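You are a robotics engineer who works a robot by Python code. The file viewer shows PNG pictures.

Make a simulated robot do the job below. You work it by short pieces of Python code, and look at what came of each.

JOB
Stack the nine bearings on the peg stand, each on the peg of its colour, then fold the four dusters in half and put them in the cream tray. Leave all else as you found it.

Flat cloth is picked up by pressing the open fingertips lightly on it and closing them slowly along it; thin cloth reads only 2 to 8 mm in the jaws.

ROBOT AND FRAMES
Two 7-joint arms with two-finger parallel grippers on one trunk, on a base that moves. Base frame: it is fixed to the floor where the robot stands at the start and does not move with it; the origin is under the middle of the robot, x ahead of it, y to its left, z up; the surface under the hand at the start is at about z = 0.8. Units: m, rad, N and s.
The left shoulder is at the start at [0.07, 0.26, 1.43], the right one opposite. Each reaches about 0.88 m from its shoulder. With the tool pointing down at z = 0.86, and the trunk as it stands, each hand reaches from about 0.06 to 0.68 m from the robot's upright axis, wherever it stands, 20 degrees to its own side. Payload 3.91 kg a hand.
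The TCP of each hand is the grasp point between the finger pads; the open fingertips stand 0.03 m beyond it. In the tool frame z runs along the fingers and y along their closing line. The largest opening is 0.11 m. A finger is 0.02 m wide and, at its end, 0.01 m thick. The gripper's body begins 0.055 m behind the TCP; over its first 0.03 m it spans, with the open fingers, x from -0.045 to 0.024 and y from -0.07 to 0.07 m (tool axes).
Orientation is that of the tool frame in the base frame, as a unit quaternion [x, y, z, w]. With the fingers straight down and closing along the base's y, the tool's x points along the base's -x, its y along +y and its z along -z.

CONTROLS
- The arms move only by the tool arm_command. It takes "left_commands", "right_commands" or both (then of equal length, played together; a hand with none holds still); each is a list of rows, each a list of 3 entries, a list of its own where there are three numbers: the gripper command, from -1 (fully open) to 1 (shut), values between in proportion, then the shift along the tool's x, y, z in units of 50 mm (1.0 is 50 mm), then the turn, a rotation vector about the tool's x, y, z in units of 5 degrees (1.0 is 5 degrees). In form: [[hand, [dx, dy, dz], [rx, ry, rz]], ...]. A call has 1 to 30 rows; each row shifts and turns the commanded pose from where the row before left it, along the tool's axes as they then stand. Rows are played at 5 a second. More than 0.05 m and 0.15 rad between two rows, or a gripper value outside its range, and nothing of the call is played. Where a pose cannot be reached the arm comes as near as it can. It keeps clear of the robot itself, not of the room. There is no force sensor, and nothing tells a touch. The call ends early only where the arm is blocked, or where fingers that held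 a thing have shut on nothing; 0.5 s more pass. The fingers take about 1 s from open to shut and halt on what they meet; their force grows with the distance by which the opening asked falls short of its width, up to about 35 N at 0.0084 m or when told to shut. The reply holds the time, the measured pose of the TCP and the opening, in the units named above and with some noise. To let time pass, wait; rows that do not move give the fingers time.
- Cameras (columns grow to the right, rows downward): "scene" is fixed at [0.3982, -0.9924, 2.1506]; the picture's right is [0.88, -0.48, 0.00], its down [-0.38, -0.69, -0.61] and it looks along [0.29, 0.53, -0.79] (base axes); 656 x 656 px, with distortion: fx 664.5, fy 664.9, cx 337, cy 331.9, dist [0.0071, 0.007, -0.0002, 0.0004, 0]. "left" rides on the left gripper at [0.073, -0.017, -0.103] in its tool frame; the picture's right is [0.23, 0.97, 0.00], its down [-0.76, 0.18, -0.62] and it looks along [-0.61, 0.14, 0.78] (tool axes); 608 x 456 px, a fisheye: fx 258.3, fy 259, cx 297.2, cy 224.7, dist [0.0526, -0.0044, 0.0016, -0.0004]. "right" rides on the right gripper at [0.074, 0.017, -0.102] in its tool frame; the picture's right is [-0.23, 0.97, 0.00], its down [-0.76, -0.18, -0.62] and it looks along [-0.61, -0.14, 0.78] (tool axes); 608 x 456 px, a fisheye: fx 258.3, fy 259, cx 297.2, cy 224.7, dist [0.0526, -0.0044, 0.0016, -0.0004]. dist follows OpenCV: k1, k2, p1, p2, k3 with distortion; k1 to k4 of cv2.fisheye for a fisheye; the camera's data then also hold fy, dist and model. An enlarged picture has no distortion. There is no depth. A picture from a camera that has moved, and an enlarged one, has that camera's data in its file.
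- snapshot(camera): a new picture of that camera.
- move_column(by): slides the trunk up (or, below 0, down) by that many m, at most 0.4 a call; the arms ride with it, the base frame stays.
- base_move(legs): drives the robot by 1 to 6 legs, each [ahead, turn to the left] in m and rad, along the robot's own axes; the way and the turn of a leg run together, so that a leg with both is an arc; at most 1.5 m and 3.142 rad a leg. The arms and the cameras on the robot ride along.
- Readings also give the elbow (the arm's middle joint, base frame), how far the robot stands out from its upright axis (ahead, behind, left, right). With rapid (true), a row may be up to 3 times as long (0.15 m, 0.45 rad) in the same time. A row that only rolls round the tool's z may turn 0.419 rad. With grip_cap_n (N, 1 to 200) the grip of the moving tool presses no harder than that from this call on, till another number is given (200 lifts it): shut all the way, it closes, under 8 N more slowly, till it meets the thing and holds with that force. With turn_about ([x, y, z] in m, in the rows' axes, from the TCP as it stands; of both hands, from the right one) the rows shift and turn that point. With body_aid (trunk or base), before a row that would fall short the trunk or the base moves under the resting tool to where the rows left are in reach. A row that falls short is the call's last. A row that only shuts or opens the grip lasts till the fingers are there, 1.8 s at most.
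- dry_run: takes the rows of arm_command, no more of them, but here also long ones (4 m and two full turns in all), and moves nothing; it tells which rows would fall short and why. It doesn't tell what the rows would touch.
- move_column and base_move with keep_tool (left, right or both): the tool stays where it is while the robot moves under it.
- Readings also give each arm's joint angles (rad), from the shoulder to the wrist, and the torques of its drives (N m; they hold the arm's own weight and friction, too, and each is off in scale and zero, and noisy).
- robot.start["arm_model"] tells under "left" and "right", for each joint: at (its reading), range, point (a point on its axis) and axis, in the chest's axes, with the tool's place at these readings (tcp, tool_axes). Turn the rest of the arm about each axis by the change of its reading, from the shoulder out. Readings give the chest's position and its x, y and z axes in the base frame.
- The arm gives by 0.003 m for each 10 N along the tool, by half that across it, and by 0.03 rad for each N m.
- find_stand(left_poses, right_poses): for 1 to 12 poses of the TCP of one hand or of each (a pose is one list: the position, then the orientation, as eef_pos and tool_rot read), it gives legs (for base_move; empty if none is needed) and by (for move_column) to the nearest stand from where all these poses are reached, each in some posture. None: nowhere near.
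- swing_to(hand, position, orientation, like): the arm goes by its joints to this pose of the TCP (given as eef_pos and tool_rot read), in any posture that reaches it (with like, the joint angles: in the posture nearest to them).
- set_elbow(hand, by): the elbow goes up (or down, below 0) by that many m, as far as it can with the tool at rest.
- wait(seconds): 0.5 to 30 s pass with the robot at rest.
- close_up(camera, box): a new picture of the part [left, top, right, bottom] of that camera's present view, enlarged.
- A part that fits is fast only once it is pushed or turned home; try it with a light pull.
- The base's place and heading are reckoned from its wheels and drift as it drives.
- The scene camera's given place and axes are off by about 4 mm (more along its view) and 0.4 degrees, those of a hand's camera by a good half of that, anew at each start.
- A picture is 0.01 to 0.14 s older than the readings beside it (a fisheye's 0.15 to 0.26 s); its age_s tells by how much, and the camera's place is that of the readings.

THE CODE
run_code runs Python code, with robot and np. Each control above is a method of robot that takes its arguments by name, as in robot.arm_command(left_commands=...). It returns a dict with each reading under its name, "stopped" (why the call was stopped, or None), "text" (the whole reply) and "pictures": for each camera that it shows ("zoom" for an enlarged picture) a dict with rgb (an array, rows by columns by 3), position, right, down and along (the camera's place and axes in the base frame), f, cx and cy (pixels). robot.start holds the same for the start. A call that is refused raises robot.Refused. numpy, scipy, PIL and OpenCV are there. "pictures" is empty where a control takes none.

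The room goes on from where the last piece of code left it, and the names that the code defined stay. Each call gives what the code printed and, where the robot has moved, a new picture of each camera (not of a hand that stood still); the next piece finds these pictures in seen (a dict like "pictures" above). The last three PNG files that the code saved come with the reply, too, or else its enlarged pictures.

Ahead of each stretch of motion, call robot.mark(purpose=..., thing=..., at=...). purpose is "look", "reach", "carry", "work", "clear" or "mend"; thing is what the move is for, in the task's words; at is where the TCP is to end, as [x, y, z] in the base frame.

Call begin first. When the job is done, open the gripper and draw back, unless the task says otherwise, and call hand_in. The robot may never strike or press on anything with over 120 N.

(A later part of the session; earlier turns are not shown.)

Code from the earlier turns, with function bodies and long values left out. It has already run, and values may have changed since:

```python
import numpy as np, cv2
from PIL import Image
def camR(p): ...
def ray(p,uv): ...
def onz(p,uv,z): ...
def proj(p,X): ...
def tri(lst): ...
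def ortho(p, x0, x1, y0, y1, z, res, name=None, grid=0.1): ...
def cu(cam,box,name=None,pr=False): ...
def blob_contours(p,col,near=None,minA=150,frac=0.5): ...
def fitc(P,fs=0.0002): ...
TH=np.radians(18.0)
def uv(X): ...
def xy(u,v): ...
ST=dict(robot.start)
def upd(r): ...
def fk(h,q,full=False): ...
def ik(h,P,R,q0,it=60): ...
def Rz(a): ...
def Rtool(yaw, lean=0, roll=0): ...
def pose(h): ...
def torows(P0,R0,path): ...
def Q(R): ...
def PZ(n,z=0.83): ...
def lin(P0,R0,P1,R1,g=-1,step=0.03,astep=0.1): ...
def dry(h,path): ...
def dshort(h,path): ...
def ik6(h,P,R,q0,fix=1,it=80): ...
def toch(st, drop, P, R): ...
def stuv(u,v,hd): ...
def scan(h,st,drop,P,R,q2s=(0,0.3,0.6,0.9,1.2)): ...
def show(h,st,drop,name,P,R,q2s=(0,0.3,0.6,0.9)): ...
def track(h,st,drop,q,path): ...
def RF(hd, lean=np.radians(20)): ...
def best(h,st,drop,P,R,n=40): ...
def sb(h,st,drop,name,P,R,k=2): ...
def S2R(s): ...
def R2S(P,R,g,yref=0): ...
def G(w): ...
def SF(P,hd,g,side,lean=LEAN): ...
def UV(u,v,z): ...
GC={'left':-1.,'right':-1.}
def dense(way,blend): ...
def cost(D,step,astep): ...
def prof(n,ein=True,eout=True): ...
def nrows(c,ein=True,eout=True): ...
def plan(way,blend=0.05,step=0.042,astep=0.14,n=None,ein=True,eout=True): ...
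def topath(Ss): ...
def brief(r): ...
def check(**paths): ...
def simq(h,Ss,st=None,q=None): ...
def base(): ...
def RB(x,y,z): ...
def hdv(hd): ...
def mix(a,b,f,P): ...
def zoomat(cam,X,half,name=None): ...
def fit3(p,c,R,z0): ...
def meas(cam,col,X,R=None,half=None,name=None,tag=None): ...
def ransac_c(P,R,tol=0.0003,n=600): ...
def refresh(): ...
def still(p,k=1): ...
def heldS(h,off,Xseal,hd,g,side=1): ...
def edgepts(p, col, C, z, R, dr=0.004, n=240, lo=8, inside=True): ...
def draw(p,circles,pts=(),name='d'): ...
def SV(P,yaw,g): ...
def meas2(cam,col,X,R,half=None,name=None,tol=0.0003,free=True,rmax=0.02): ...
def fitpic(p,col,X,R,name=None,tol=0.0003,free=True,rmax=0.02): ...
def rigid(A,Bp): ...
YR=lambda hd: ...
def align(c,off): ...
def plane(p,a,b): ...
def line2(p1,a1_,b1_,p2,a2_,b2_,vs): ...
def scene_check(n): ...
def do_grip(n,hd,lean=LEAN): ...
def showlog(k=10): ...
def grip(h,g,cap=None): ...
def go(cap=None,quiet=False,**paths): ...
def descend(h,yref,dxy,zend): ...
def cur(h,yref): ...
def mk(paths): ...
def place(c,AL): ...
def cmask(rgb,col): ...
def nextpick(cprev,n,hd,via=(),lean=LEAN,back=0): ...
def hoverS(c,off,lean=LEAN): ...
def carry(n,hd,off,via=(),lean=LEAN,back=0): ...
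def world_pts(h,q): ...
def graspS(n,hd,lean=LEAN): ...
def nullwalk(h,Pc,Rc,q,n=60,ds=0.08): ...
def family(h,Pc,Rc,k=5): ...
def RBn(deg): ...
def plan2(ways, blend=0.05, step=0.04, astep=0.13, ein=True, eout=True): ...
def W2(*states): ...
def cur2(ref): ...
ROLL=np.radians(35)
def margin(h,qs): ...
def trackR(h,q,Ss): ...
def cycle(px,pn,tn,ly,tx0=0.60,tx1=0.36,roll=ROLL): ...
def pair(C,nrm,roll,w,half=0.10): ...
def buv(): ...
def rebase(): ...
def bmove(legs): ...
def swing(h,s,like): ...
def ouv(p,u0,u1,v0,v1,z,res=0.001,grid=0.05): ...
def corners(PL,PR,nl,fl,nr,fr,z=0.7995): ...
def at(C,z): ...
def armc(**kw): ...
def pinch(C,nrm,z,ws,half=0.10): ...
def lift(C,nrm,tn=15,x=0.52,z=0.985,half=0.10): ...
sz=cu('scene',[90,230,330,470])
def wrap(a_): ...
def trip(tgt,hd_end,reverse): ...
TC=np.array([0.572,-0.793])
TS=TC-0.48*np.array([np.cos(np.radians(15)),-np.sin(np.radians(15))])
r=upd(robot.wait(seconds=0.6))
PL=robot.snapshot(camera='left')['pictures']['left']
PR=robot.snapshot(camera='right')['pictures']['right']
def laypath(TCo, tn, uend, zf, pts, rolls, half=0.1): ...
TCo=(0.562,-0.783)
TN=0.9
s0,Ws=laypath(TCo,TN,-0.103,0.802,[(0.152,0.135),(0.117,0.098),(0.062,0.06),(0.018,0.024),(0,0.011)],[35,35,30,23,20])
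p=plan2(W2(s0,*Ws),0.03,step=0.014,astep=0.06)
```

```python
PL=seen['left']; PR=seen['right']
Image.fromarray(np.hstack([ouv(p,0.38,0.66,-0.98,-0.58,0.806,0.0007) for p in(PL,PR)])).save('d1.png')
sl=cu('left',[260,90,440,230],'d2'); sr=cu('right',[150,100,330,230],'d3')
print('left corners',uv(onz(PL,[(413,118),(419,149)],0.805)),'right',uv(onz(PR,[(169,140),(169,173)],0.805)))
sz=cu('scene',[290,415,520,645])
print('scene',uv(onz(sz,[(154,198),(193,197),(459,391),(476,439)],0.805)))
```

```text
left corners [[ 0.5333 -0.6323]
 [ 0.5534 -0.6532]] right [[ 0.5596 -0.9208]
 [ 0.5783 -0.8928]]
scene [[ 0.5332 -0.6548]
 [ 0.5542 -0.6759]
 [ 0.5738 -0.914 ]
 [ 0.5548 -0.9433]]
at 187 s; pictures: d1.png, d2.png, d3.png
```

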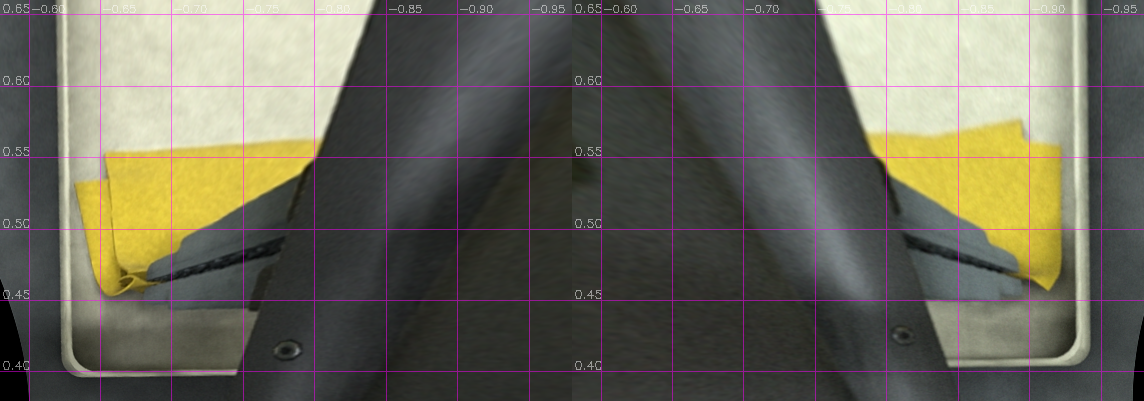

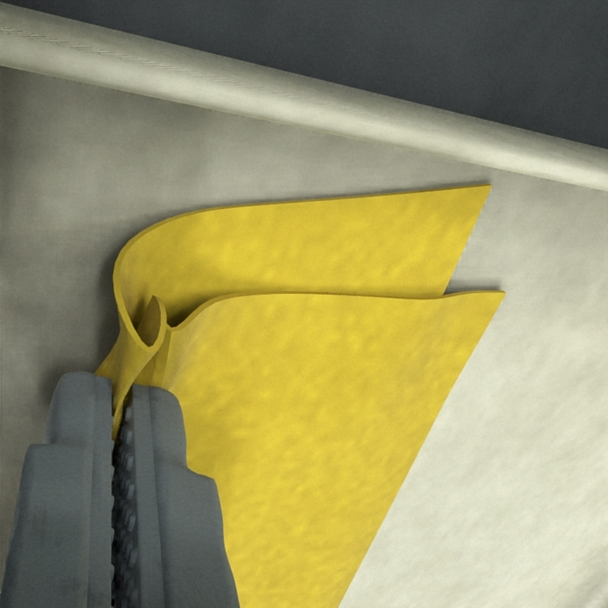

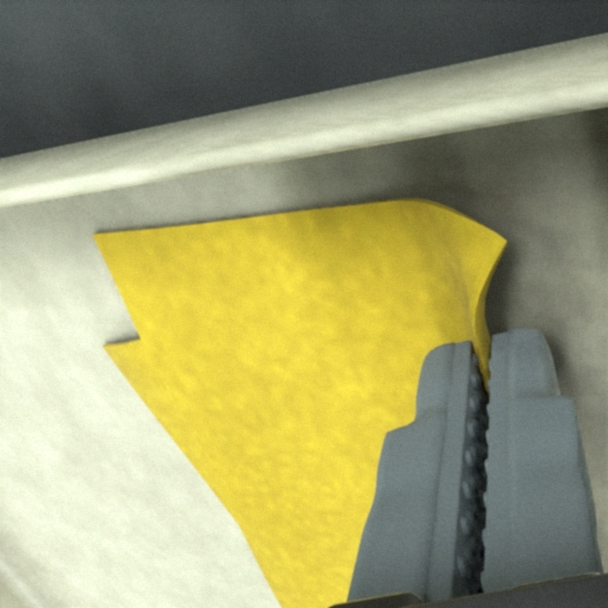

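```python
s0=cur2(Ws[-1])
op={h:s0[h].copy() for h in s0}
for h in op: op[h][6]=G(0.032)
robot.mark(purpose='clear',thing='yellow duster',at=list(map(float,op['right'][:3]+[0,0,0.04])))
r=go(quiet=True,**{h:op[h][None] for h in op})
nr=TH+np.radians(TN); n2=np.array([np.cos(nr),np.sin(nr)])
up=pair(np.r_[xy(*TCo)-0.098*n2,0.86],nr,np.radians(10),0.032)
p=plan2(W2(cur2(up),up),step=0.012,astep=0.06)
go(left=still(p['left'],2),right=still(p['right'],2))
PL=robot.snapshot(camera='left')['pictures']['left']; PR=robot.snapshot(camera='right')['pictures']['right']
Image.fromarray(np.hstack([ouv(p_,0.38,0.66,-0.98,-0.58,0.806,0.0007) for p_ in(PL,PR)])).save('d1.png')
_=cu('scene',[290,415,520,645],'d2')
```

```text
t 189.5 stopped None []
left [ 0.6462 -0.5095  0.889 ] w 0.0326 q [ 0.099  0.188 -0.97   1.829  0.218 -1.676 -0.56 ] el [0.412, -0.288, 1.056]
right [ 0.7106 -0.6987  0.8896] w 0.0317 q [-0.049  0.035 -0.358  1.82  -0.288 -1.59  -1.178] el [0.41, -0.858, 1.049]
base [0.3101, -0.6009, 0.071] chest [0.3103, -0.6022, 1.4285]
at 190 s; pictures: scene, right, left, d1.png, d2.png
```

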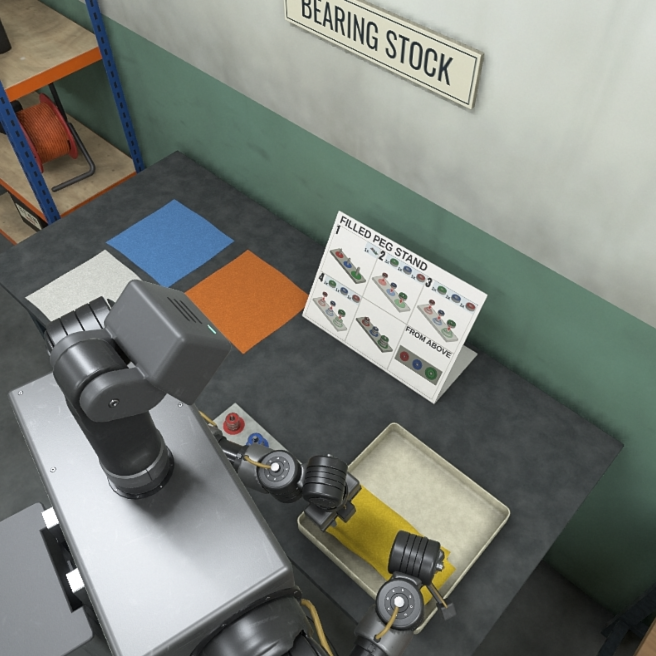

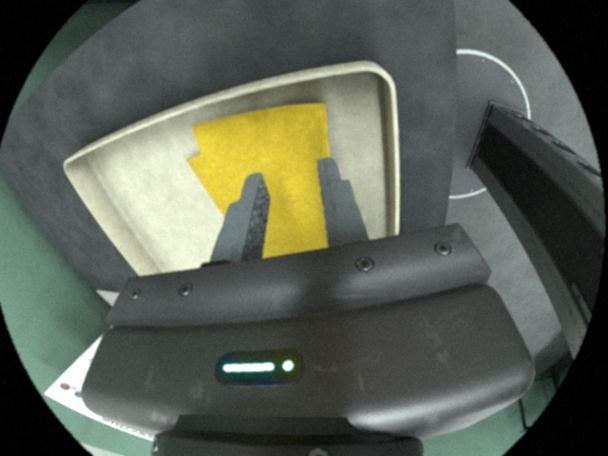

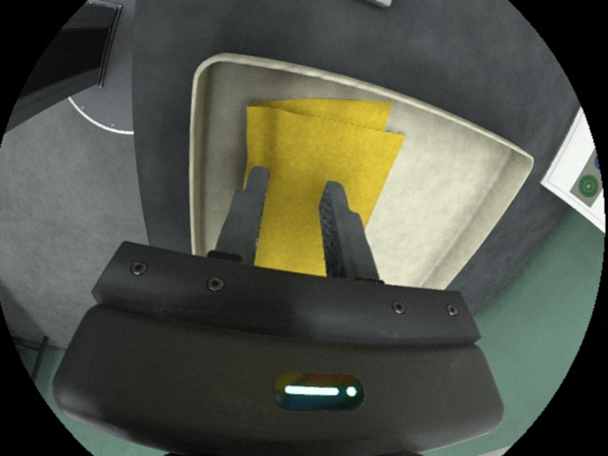

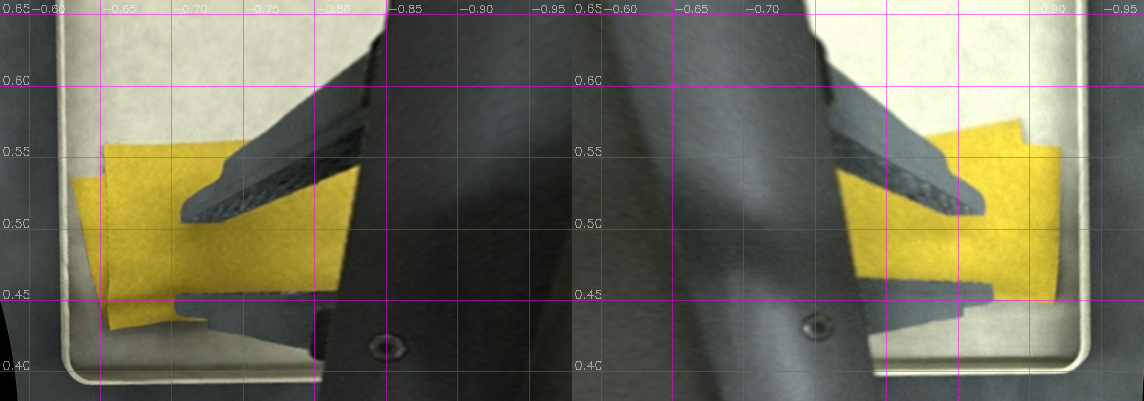

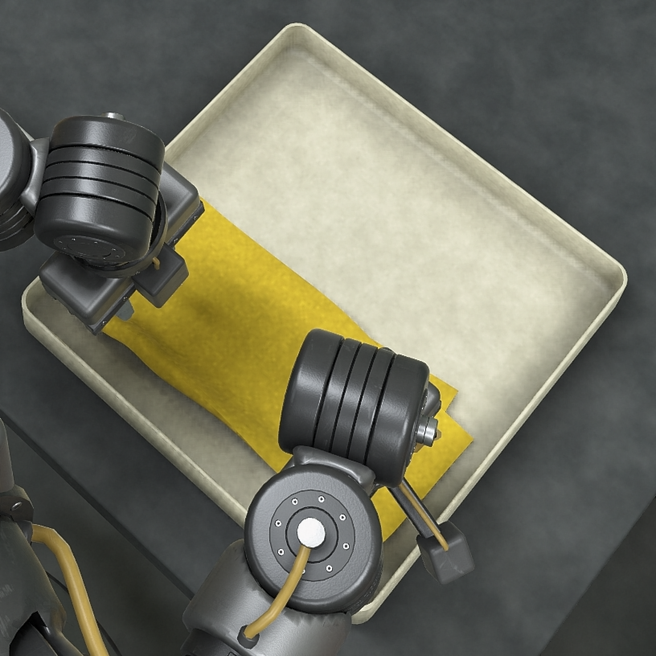

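```python
Cp=xy(0.517,-0.787); nr0=TH
hov=pair(np.r_[Cp,0.835],nr0,0,0.032,0.09); s0=cur2(hov)
p=plan2(W2(s0,hov,pair(np.r_[Cp,0.812],nr0,0,0.032,0.09)),0.015,step=0.016,astep=0.06)
for z in (0.8085,0.806):
    e=pair(np.r_[Cp,z],nr0,0,0.032,0.09)
    for h in p: p[h]=np.vstack([p[h],e[h]])
if check(**p):
    robot.mark(purpose='mend',thing='yellow duster',at=list(map(float,e['right'][:3])))
    go(left=still(p['left'],2),right=still(p['right'],2)); showlog(4)
    for h in p: print(ST[h+'_joint torques'])
```

```text
10 rows: every row is in reach
t 192.0 stopped None []
left [ 0.707  -0.5033  0.8364] w 0.0326 q [ 0.099 -0.058 -0.548  1.459  0.134 -1.573 -0.911] el [0.427, -0.371, 1.056]
right [ 0.7624 -0.6741  0.8368] w 0.0317 q [ 0.173 -0.059 -0.335  1.374 -0.271 -1.553 -1.201] el [0.49, -0.817, 1.062]
base [0.3101, -0.6009, 0.071] chest [0.31, -0.6021, 1.4285]
left 8 chain [-0.2  0.3 -0.5] [ 4.1  1.6 -4.3] | fresh [ 0.2  0.  -0.9] [-1.5  0.2 -1.5]
right 8 chain [-0.6  0.3  0.1] [-3.1 -1.1  0.6] | fresh [-0.1 -0.2 -0.4] [ 2.6 -1.9 -3.2]
left 12 chain [-0.1 -0.2  0.4] [ 0.4 -2.8  2.4] | fresh [ 0.2 -0.5  1. ] [-3.7 -4.4  6.7]
right 12 chain [-0.3  0.2  0.8] [ 4.4 -0.7 -0.4] | fresh [ 0.3 -0.   0.8] [ 7.5  0.3 -1. ]
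[9.75, -5.15, 0.63, 7.13, -0.18, 0.23, -0.2]
[9.44, -4.69, -0.84, 5.49, -0.06, 0.04, -0.17]
at 192 s; pictures: scene, right, left
```

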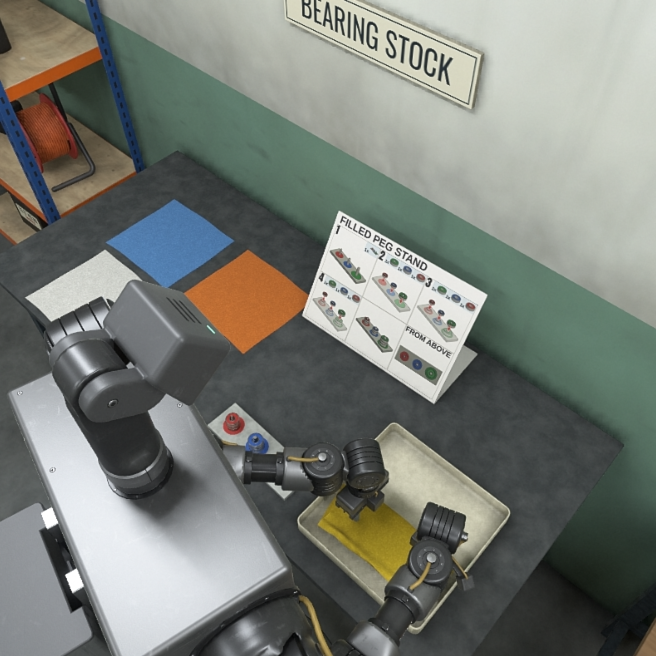

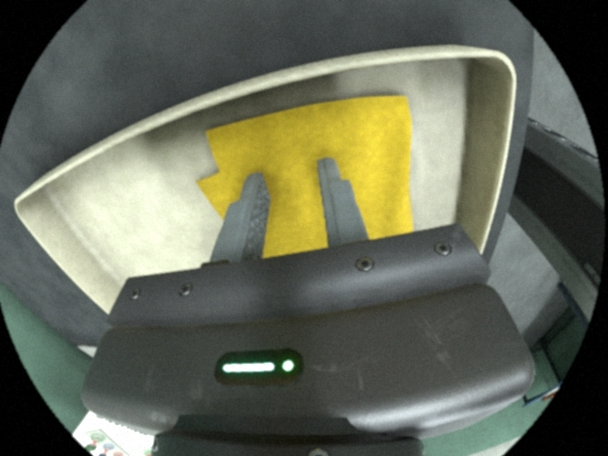

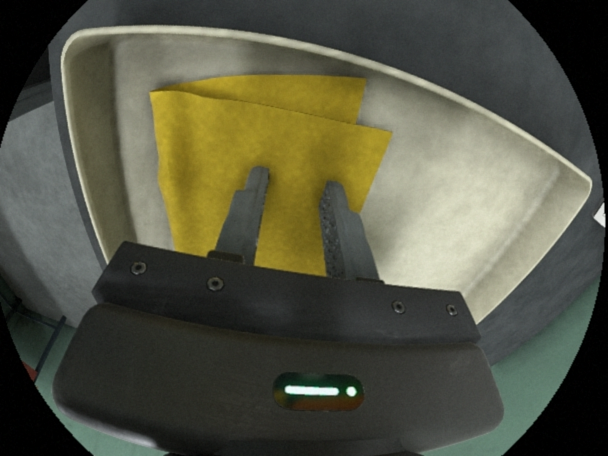

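```python
zc=0.806
for k in range(3):
    zc-=0.0015
    e=pair(np.r_[Cp,zc],nr0,0,0.032,0.09)
    go(quiet=True,**{h:np.array([e[h],e[h]]) for h in e})
    gv=[ST[h+'_eef_pos'][2]-e[h][2] for h in e]; print(zc,np.array(gv)*1000,[ST[h+'_joint torques'][:4] for h in e])
    if min(gv)>0.0012: break
```

```text
0.8045000000000001 [1.3 2.1] [[8.05, -4.91, 0.9, 6.61], [9.29, -4.12, -1.23, 4.11]]
at 193 s; pictures: scene
```

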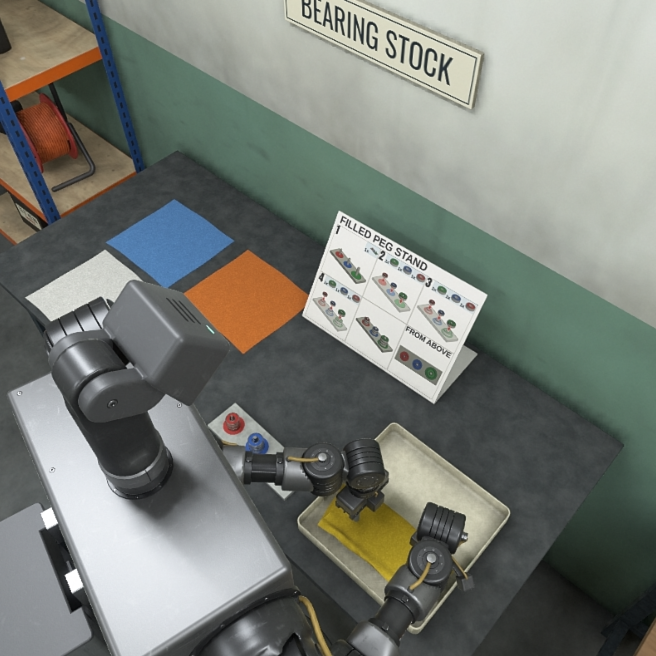

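```python
def rotpose(f,z):
    c=np.array([0.406,-0.802]); a_=np.radians(9.2)*f; q=c+Rz(a_)[:2,:2]@(np.array([0.517,-0.787])-c)
    return pair(np.r_[xy(*q),z],nr0+a_,0,0.032,0.09)
fs=[0.08,0.2,0.33,0.45,0.45,0.45]
robot.mark(purpose='mend',thing='yellow duster',at=list(map(float,rotpose(1,zc)['right'][:3])))
go(**{h:np.array([rotpose(f,zc)[h] for f in fs]) for h in('left','right')}); showlog(2)
def look(u0=0.38,u1=0.74,z=0.805,name='d1'):
    global PL,PR
    PL=robot.snapshot(camera='left')['pictures']['left']; PR=robot.snapshot(camera='right')['pictures']['right']
    Image.fromarray(np.hstack([ouv(PL,u0,u1,-0.82,-0.58,z,0.0005),ouv(PR,u0,u1,-0.98,-0.74,z,0.0005)])).save(name+'.png')
look(u1=0.64)
```

```text
t 193.8 stopped None []
left [ 0.6967 -0.4989  0.8358] w 0.0314 q [ 0.075 -0.04  -0.562  1.494  0.166 -1.574 -0.866] el [0.417, -0.365, 1.054]
right [ 0.7654 -0.6655  0.8366] w 0.0314 q [ 0.197 -0.065 -0.356  1.342 -0.293 -1.55  -1.223] el [0.498, -0.8139, 1.065]
base [0.3101, -0.6009, 0.071] chest [0.3095, -0.6023, 1.4285]
left 6 chain [-0.5 -0.7  1.3] [ 2.7 -6.7 -6.6] | fresh [-0.3 -0.5  0.1] [ 1.9 -1.1 -9. ]
right 6 chain [ 0.4 -0.6  2.1] [-4.4  0.6 -3.8] | fresh [ 0.8 -0.8 -0. ] [-7.7  2.9 -3.5]
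at 194 s; pictures: scene, right, left, d1.png
```

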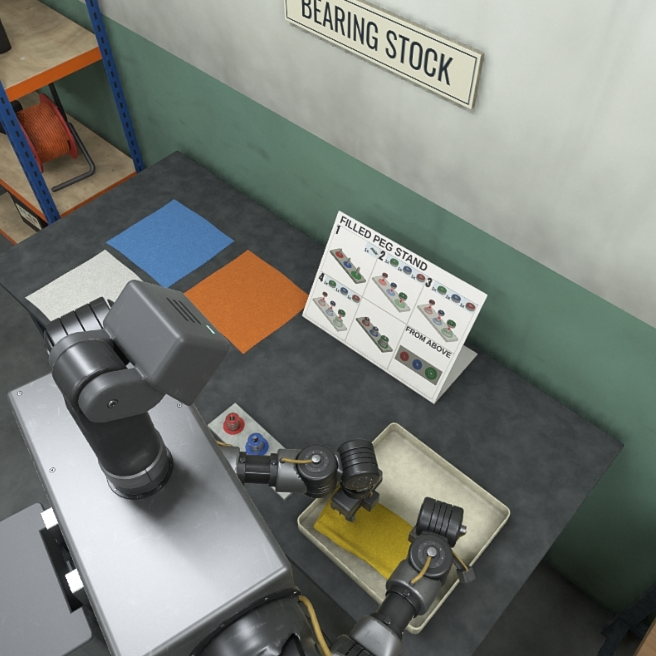

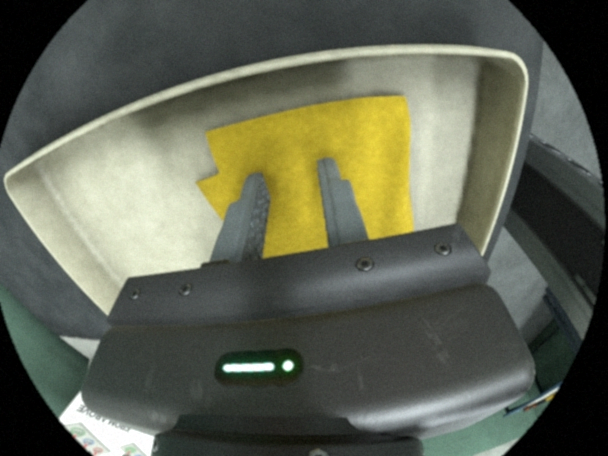

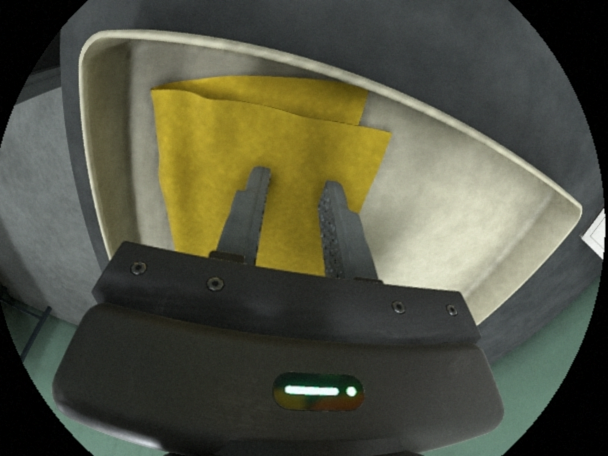

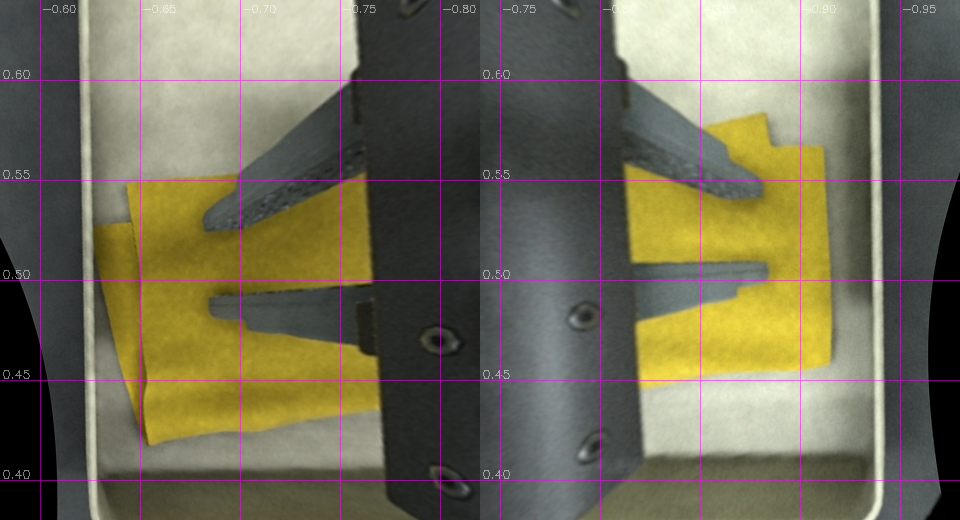

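```python
fs=[0.35,0.15,-0.05,-0.25,-0.40,-0.45,-0.45]
robot.mark(purpose='mend',thing='yellow duster',at=list(map(float,rotpose(-0.45,zc)['right'][:3])))
go(quiet=True,**{h:np.array([rotpose(f,zc)[h] for f in fs]) for h in('left','right')})
def one(h,u,v,z,w,nrm=0):
    return pair(np.r_[xy(u,v),z],TH+np.radians(nrm),0,w,0)[h]
hv={'left':one('left',0.568,-0.679,0.816,0.0),'right':one('right',0.568,-0.888,0.816,0.0)}
s0=cur2(hv); a={h:s0[h].copy() for h in s0}
for h in a: a[h][2]+=0.014
p=plan2(W2(s0,a,hv),0.008,step=0.012,astep=0.06)
go(left=still(p['left'],2),right=still(p['right'],2))
look(u0=0.40,u1=0.62)
```

```text
t 197.6 stopped None []
left [ 0.7497 -0.4703  0.846 ] w 0.0 q [ 0.171 -0.075 -0.408  1.4    0.072 -1.585 -0.993] el [0.456, -0.371, 1.063]
right [ 0.8141 -0.6688  0.8461] w 0.0 q [ 0.312 -0.091 -0.293  1.206 -0.284 -1.529 -1.218] el [0.539, -0.803, 1.08]
base [0.3101, -0.6009, 0.071] chest [0.3103, -0.6021, 1.4285]
at 198 s; pictures: scene, right, left, d1.png
```

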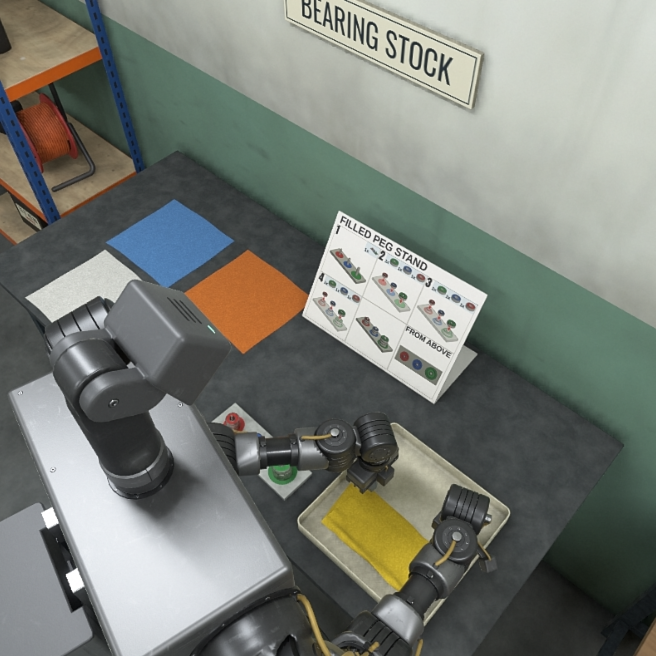

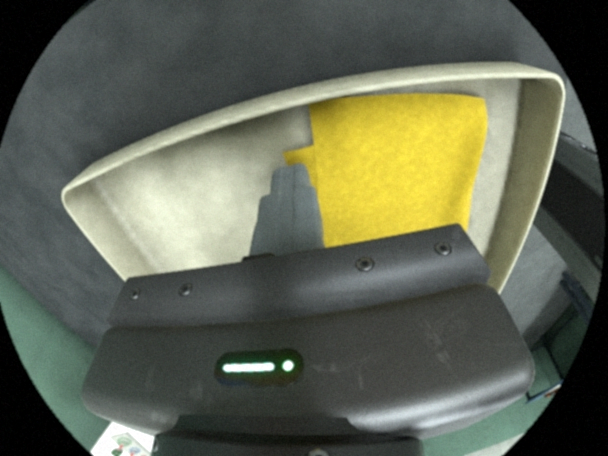

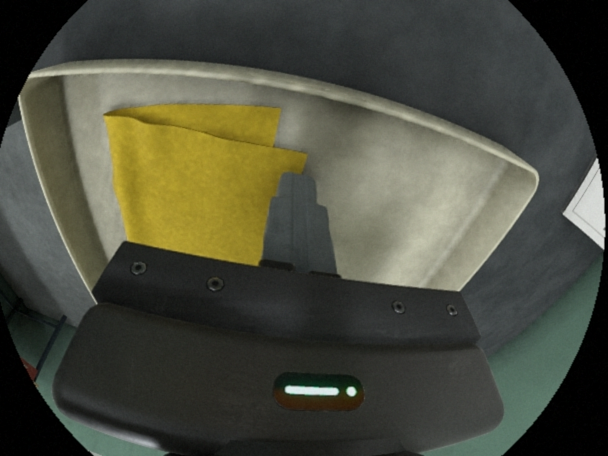

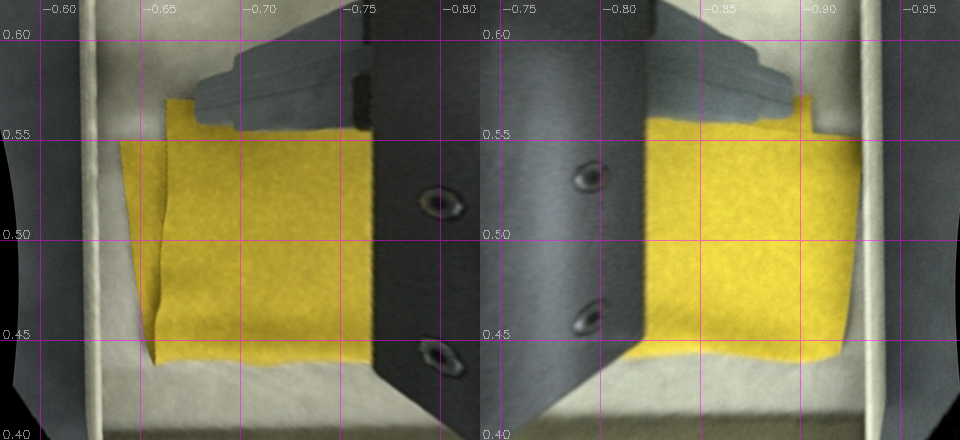

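```python
def apart(f,z):
    return {'left':one('left',0.570-0.007*f,-0.679+0.009*f,z,0.0,3.3*f),'right':one('right',0.570-0.007*f,-0.888-0.009*f,z,0.0,-3.3*f)}
seq=[apart(0,0.809),apart(0,0.8045),apart(0,0.802),apart(0,0.802)]+[apart(f,0.802) for f in(0.15,0.35,0.55,0.75,0.92,1,1,1)]
robot.mark(purpose='mend',thing='yellow duster',at=list(map(float,seq[-1]['right'][:3])))
go(**{h:np.array([s[h] for s in seq]) for h in('left','right')}); showlog(2)
look(u0=0.40,u1=0.62)
_=cu('left',[220,90,380,230],'d2'); _=cu('right',[220,80,380,220],'d3')
```

```text
t 200.1 stopped None []
left [ 0.7434 -0.4641  0.8349] w 0.0 q [ 0.154 -0.068 -0.403  1.386  0.093 -1.552 -0.962] el [0.449, -0.369, 1.061]
right [ 0.8125 -0.6772  0.8357] w 0.0 q [ 0.304 -0.075 -0.298  1.19  -0.262 -1.492 -1.189] el [0.537, -0.809, 1.078]
base [0.3101, -0.6009, 0.071] chest [0.3091, -0.602, 1.4285]
left 12 chain [ 0.9 -0.9  2.9] [-0.6 -4.4 -4.7] | fresh [ 1.2 -0.8  2.9] [ 2.2 -4.   2.9]
right 12 chain [-0.1  1.9  3.7] [ 3.5 -5.2  4.4] | fresh [0.5 1.6 3.6] [-1.6 -8.9  7.6]
at 200 s; pictures: scene, right, left, d1.png, d2.png, d3.png
```

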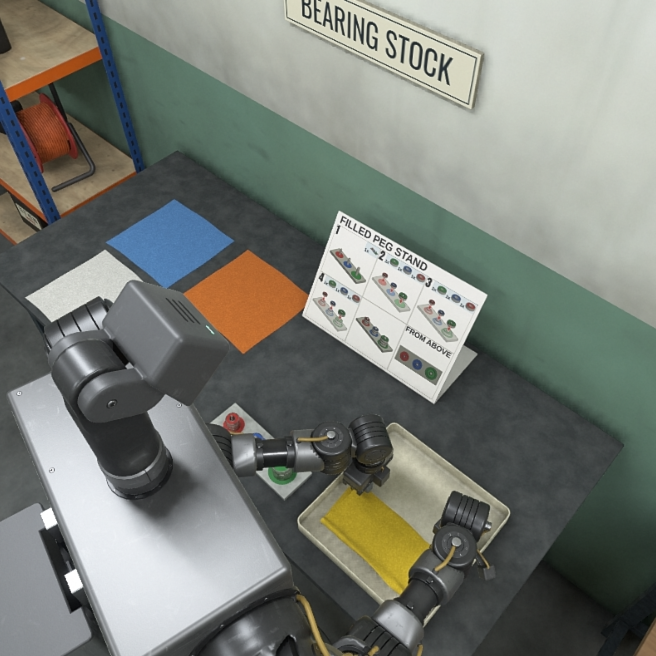

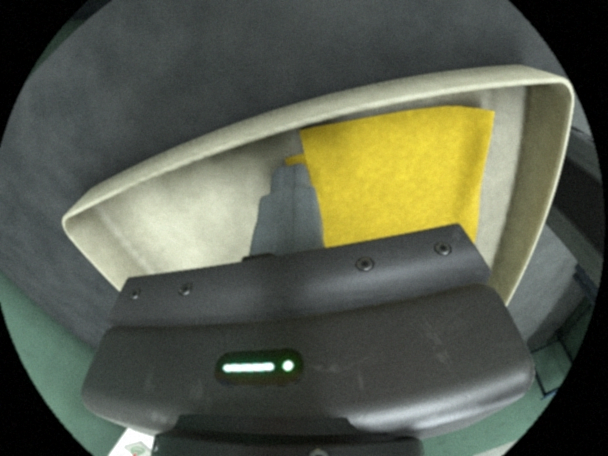

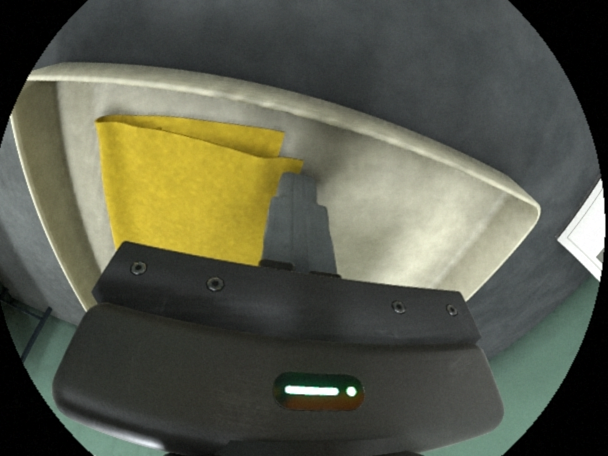

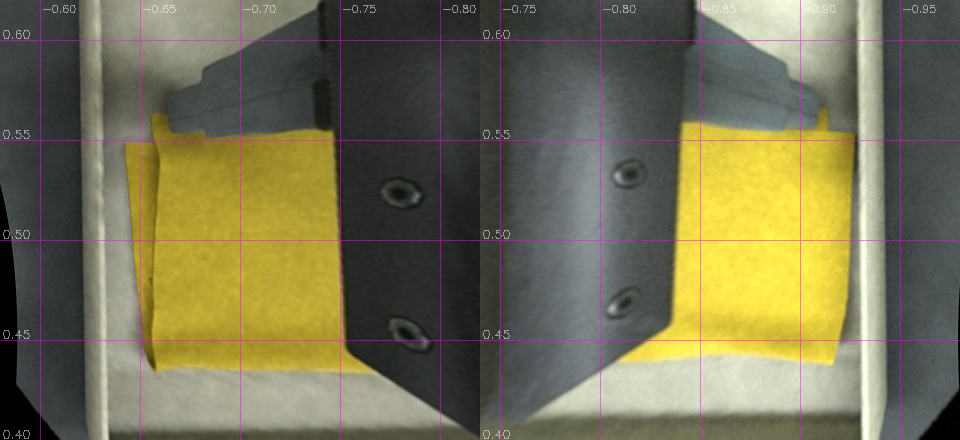

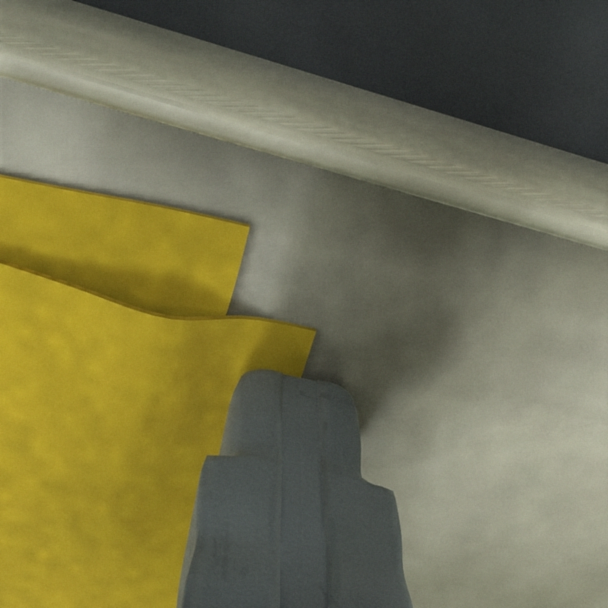

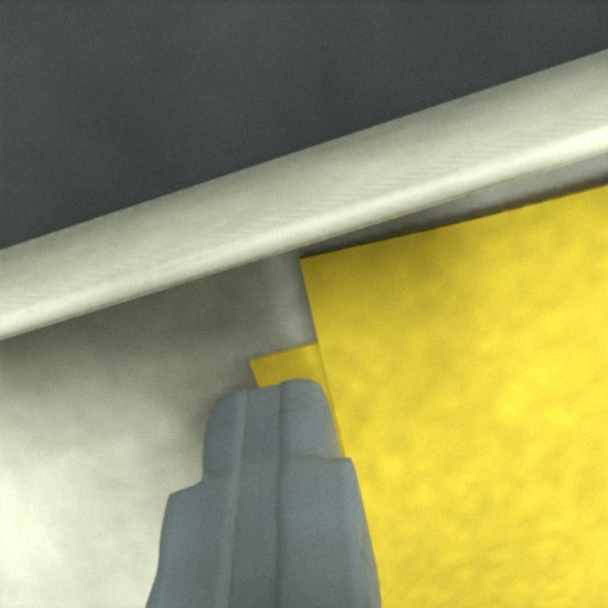

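```python
W0=0.052
def toready(w=None,px=0.42,pn=-15,rise=0.87):
    w=W0 if w is None else w
    ready=pair(RB(px,0,0.89),RBn(pn),0,w); s0=cur2(ready)
    a={h:s0[h].copy() for h in s0}
    for h in a: a[h][2]=max(a[h][2]+0.02,rise+0.03); a[h][4:6]*=0.6
    p=plan2(W2(s0,a,ready),0.03,step=0.025,astep=0.1)
    for h in p: simq(h,p[h])
    if not check(**p): return False
    go(**p); return True
robot.mark(purpose='clear',thing='yellow duster',at=list(map(float,RB(0.42,-0.1,0.92))))
if toready():
    Cw=np.array([0.472,0.207]); tgt=Cw-0.42*np.array([np.cos(np.radians(15)),np.sin(np.radians(15))])
    robot.mark(purpose='reach',thing='white duster',at=list(map(float,UV(*Cw,0.83))))
    r=trip(tgt,15,False)
    r=upd(robot.wait(seconds=0.5)); rebase(); print(buv(),tgt)
    _=cu('scene',[290,415,520,645],'d2')
    PL=robot.snapshot(camera='left')['pictures']['left']; PR=robot.snapshot(camera='right')['pictures']['right']
```

```text
left maxerr 0.0002 
 min [ 0.15 -0.09 -0.42  1.42 -0.11 -1.82 -1.36] 
 max [ 0.17 -0.05 -0.36  1.63  0.1  -1.58 -0.95] 
 end [ 0.17 -0.09 -0.36  1.63 -0.11 -1.82 -1.36] elbow [ 0.16  0.21 -0.37]
right maxerr 0.0002 
 min [ 0.05 -0.11 -0.41  1.22 -0.29 -1.86 -1.2 ] 
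 max [ 0.3  -0.06 -0.24  1.78 -0.12 -1.53 -0.78] 
 end [ 0.05 -0.06 -0.41  1.78 -0.12 -1.86 -0.78] elbow [ 0.12 -0.23 -0.38]
10 rows: every row is in reach
t 202.6 stopped None []
left [ 0.7479 -0.4731  0.9203] w 0.0515 q [ 0.175 -0.084 -0.384  1.63  -0.051 -1.824 -1.395] el [0.457, -0.374, 1.063]
right [ 0.7097 -0.6691  0.9204] w 0.0522 q [ 0.054 -0.049 -0.431  1.785 -0.087 -1.857 -0.789] el [0.445, -0.822, 1.054]
base [0.3101, -0.6009, 0.071] chest [0.3102, -0.6023, 1.4287]
via heading 93.20886302005513 [[0, np.float64(1.8874141096192705)], [np.float64(0.7748143065626185), 0], [0, np.float64(-1.3824554564611413)]]
t 214.6 base uv [ 0.0756  0.0863 15.2888]
[ 0.0756  0.0863 15.2888] [0.0663 0.0983]
at 215 s; pictures: scene, right, left, d2.png
```

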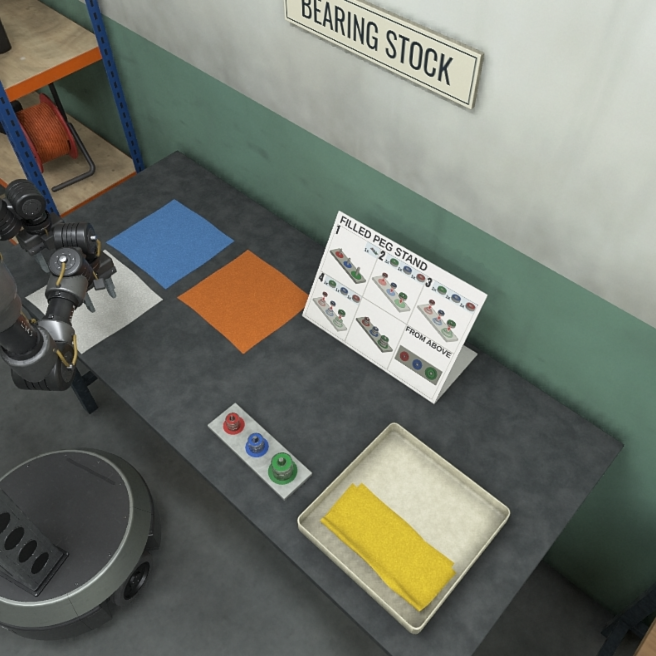

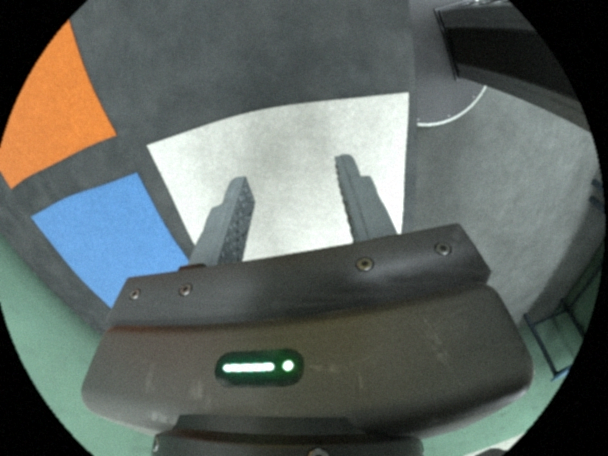

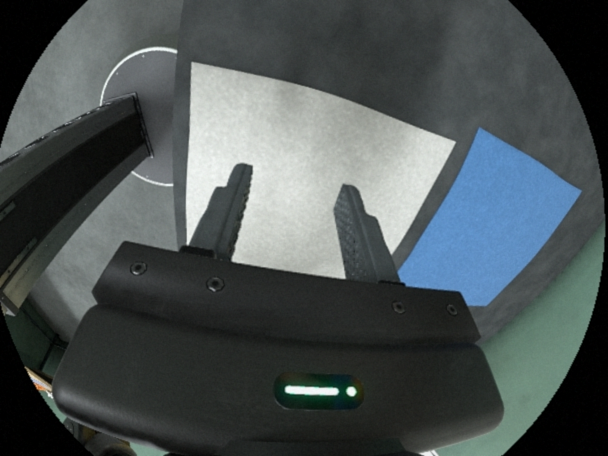

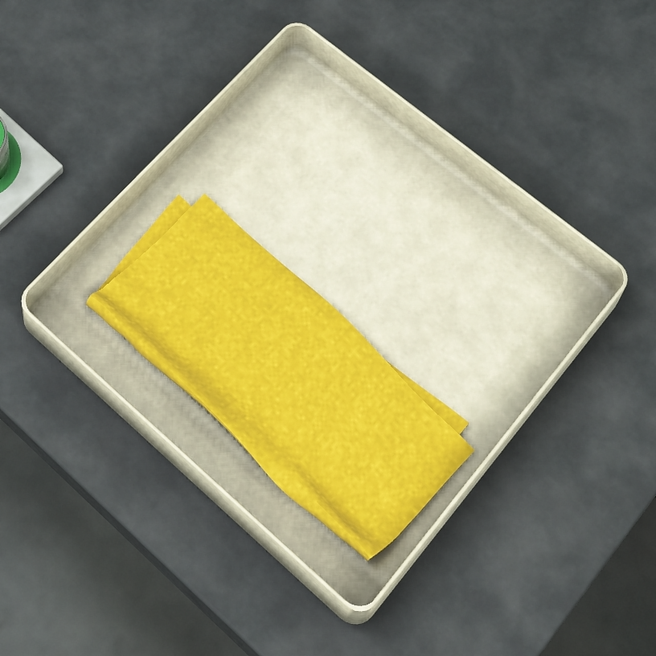

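```python
Image.fromarray(np.hstack([ouv(p_,0.3,0.66,0.02,0.42,0.8,0.0008) for p_ in(PL,PR)])).save('d1.png')
C,nrm=corners(PL,PR,(191,62),(456,142),(408,92),(146,145))
def press(C,nrm,thing,half=0.10,zp=0.798):
    pin=pair(at(C,0.807),nrm,0,W0,half); s0=cur2(pin)
    p=plan2(W2(s0,pair(at(C,0.84),nrm,0,W0,half),pin),0.03,step=0.025)
    for z in (0.803,0.80,zp):
        e=pair(at(C,z),nrm,0,W0,half)
        for h in p: p[h]=np.vstack([p[h],e[h]])
    l1_=pair(at(C,0.90),nrm,ROLL*0.55,W0,half); top=pair(RB(0.52,0,0.985),RBn(15),ROLL,W0,half)
    q=plan2(W2(e,l1_,top),0.03)
    for h in p: simq(h,np.vstack([p[h],q[h]]))
    if not check(left=np.vstack([p['left'],q['left']]),right=np.vstack([p['right'],q['right']])): return False
    robot.mark(purpose='reach',thing=thing,at=list(map(float,e['right'][:3])))
    go(left=still(p['left'],1),right=still(p['right'],1)); showlog(2); return True
ok=press(C,nrm,'white duster')
```

```text
{'nl': [0.3821, 0.3424], 'fl': [0.6343, 0.3331], 'nr': [0.3761, 0.0735], 'fr': [0.6256, 0.063]}
centre [0.5045 0.203 ] len 0.26957020795076175 depths 0.252372712830659 0.2497118908206569 nrm -1.5702256536287222
left maxerr 0.0002 
 min [ 0.11 -0.09 -1.32  1.23 -0.06 -1.79 -1.42] 
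 max [ 0.6   0.34 -0.36  1.93  0.27 -1.5  -0.3 ] 
 end [ 0.6   0.34 -1.32  1.93  0.27 -1.75 -0.3 ] elbow [ 0.28  0.36 -0.3 ]
right maxerr 0.0002 
 min [ 0.06 -0.05 -0.88  1.43 -0.27 -1.83 -1.1 ] 
 max [ 0.21  0.23 -0.42  1.89  0.03 -1.41 -0.46] 
 end [ 0.2   0.08 -0.42  1.87 -0.27 -1.41 -1.1 ] elbow [ 0.17 -0.28 -0.37]
19 rows: every row is in reach
t 217.2 stopped None []
left [0.389  0.4449 0.8307] w 0.0515 q [ 0.25  -0.093 -0.358  1.237 -0.079 -1.503 -1.412] el [0.089, 0.388, 1.072]
right [0.4455 0.2527 0.8316] w 0.0518 q [ 0.106 -0.047 -0.429  1.44  -0.086 -1.555 -0.766] el [0.288, -0.012, 1.057]
base [0.0452, 0.1054, 0.581] chest [0.0452, 0.1033, 1.429]
left 10 chain [0.2 0.  2.7] [-2.8 -0.4  2.6] | fresh [0.2 0.  2.7] [-2.8 -0.4  2.6]
right 10 chain [ 0.1 -0.3  3.6] [ 1.6 -1.2  4.2] | fresh [ 0.1 -0.3  3.6] [ 1.6 -1.2  4.2]
at 217 s; pictures: scene, right, left, d1.png
```

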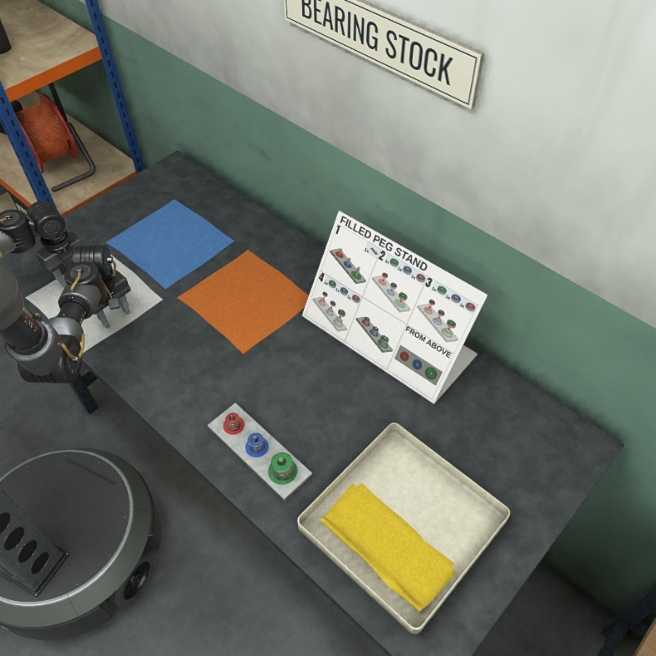

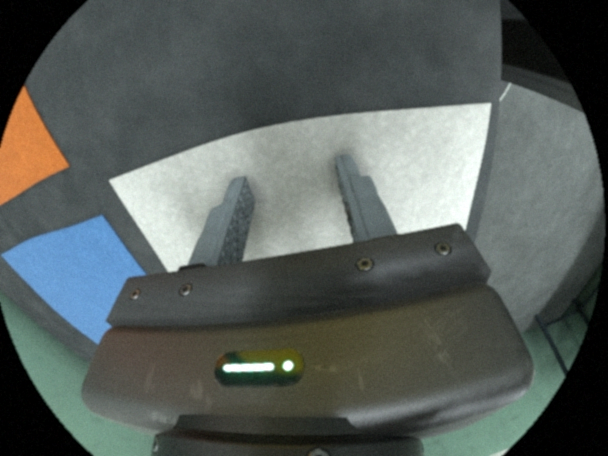

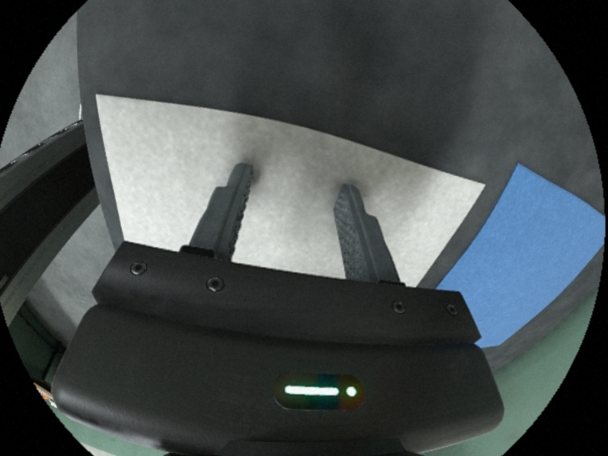

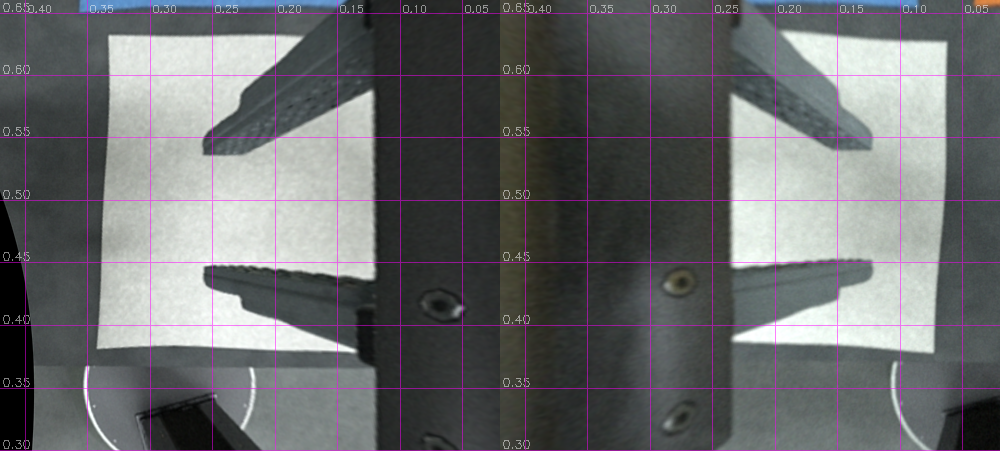

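```python
def auto(h,C,nrm,dbg=None):
    p=robot.snapshot(camera=h)['pictures'][h]; sg=1 if h=='left' else -1
    n=np.array([np.cos(nrm),np.sin(nrm)]); l=np.array([-n[1],n[0]])*sg; res=0.0005
    a_=np.arange(-0.142,0.142,res); b_=np.arange(0.105,0.155,res); A,Bq=np.meshgrid(a_,b_,indexing='xy')
    XY=C[:2]+A.reshape(-1,1)*n+Bq.reshape(-1,1)*l
    q=proj(p,np.c_[XY,np.full(len(XY),0.7995)]).astype(np.float32)
    im=cv2.remap(p['rgb'],q[:,0].reshape(A.shape),q[:,1].reshape(A.shape),cv2.INTER_CUBIC)
    v=im.max(2).astype(float); out={}
    bias=({'left':0.001,'right':0.0019}[h]*pose(h)[1][:2,1])@n
    for nm,s in(('near',-1),('far',1)):
        band=(b_>0.112)&(b_<0.122); pr=v[band].mean(0); aa=a_*s; o=np.argsort(aa); pr=pr[o]; aa=aa[o]
        hi=np.median(pr[(aa>0.06)&(aa<0.075)]); lo=pr[aa>0.08].min(); th=(hi+lo)/2
        k=np.where((aa>0.075)&(pr<th))[0][0]; out[nm]=aa[k]+s*bias
    if dbg is not None: dbg.append(im)
    return out
def takeup(C,nrm):
    d=[]; o={h:auto(h,C,nrm,d) for h in('left','right')}
    Image.fromarray(np.vstack(d)).save('d1.png')
    n=np.array([np.cos(nrm),np.sin(nrm)])
    for h in o:
        t=(pose(h)[0][:2]-C[:2])@n
        print(h,'w %.4f'%ST[h+'_grip_width'],'near %.1f far %.1f  (from the tcp: %.1f, %.1f; diff %.1f)'%(o[h]['near']*1000,o[h]['far']*1000,(o[h]['near']+t)*1000,(o[h]['far']-t)*1000,(o[h]['far']-o[h]['near']-2*t)*1000))
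    return o
def close(ws):
    rows=[[float(G(w)),[0,0,0],[0,0,0]] for w in ws]
    r=armc(left_commands=rows,right_commands=rows)
    for h in GC: GC[h]=float(G(ws[-1]))
    if r['stopped']: print(r['stopped'])
    print('t',r['t']); return r
o0=takeup(C,nrm)
robot.mark(purpose='work',thing='white duster',at=list(map(float,pose('right')[0])))
r=close([0.044,0.036,0.028]); o1=takeup(C,nrm); showlog(2)
```

```text
left w 0.0515 near 124.5 far 127.0  (from the tcp: 124.7, 126.8; diff 2.1)
right w 0.0518 near 124.4 far 124.1  (from the tcp: 124.4, 124.1; diff -0.3)
t 218.8
left w 0.0278 near 114.0 far 119.0  (from the tcp: 113.2, 119.8; diff 6.5)
right w 0.0275 near 112.4 far 111.1  (from the tcp: 111.7, 111.8; diff 0.1)
left 3 chain [-0.6 -0.6  2.7] [ 1.6 -1.2  2.6] | fresh [-0.8 -0.6  0. ] [ 4.4 -0.8  0. ]
right 3 chain [-0.7 -0.1  3.6] [ 4.4 -0.8 -3. ] | fresh [-0.8  0.2  0. ] [ 2.8  0.4 -7.2]
at 219 s; pictures: scene, right, left, d1.png
```

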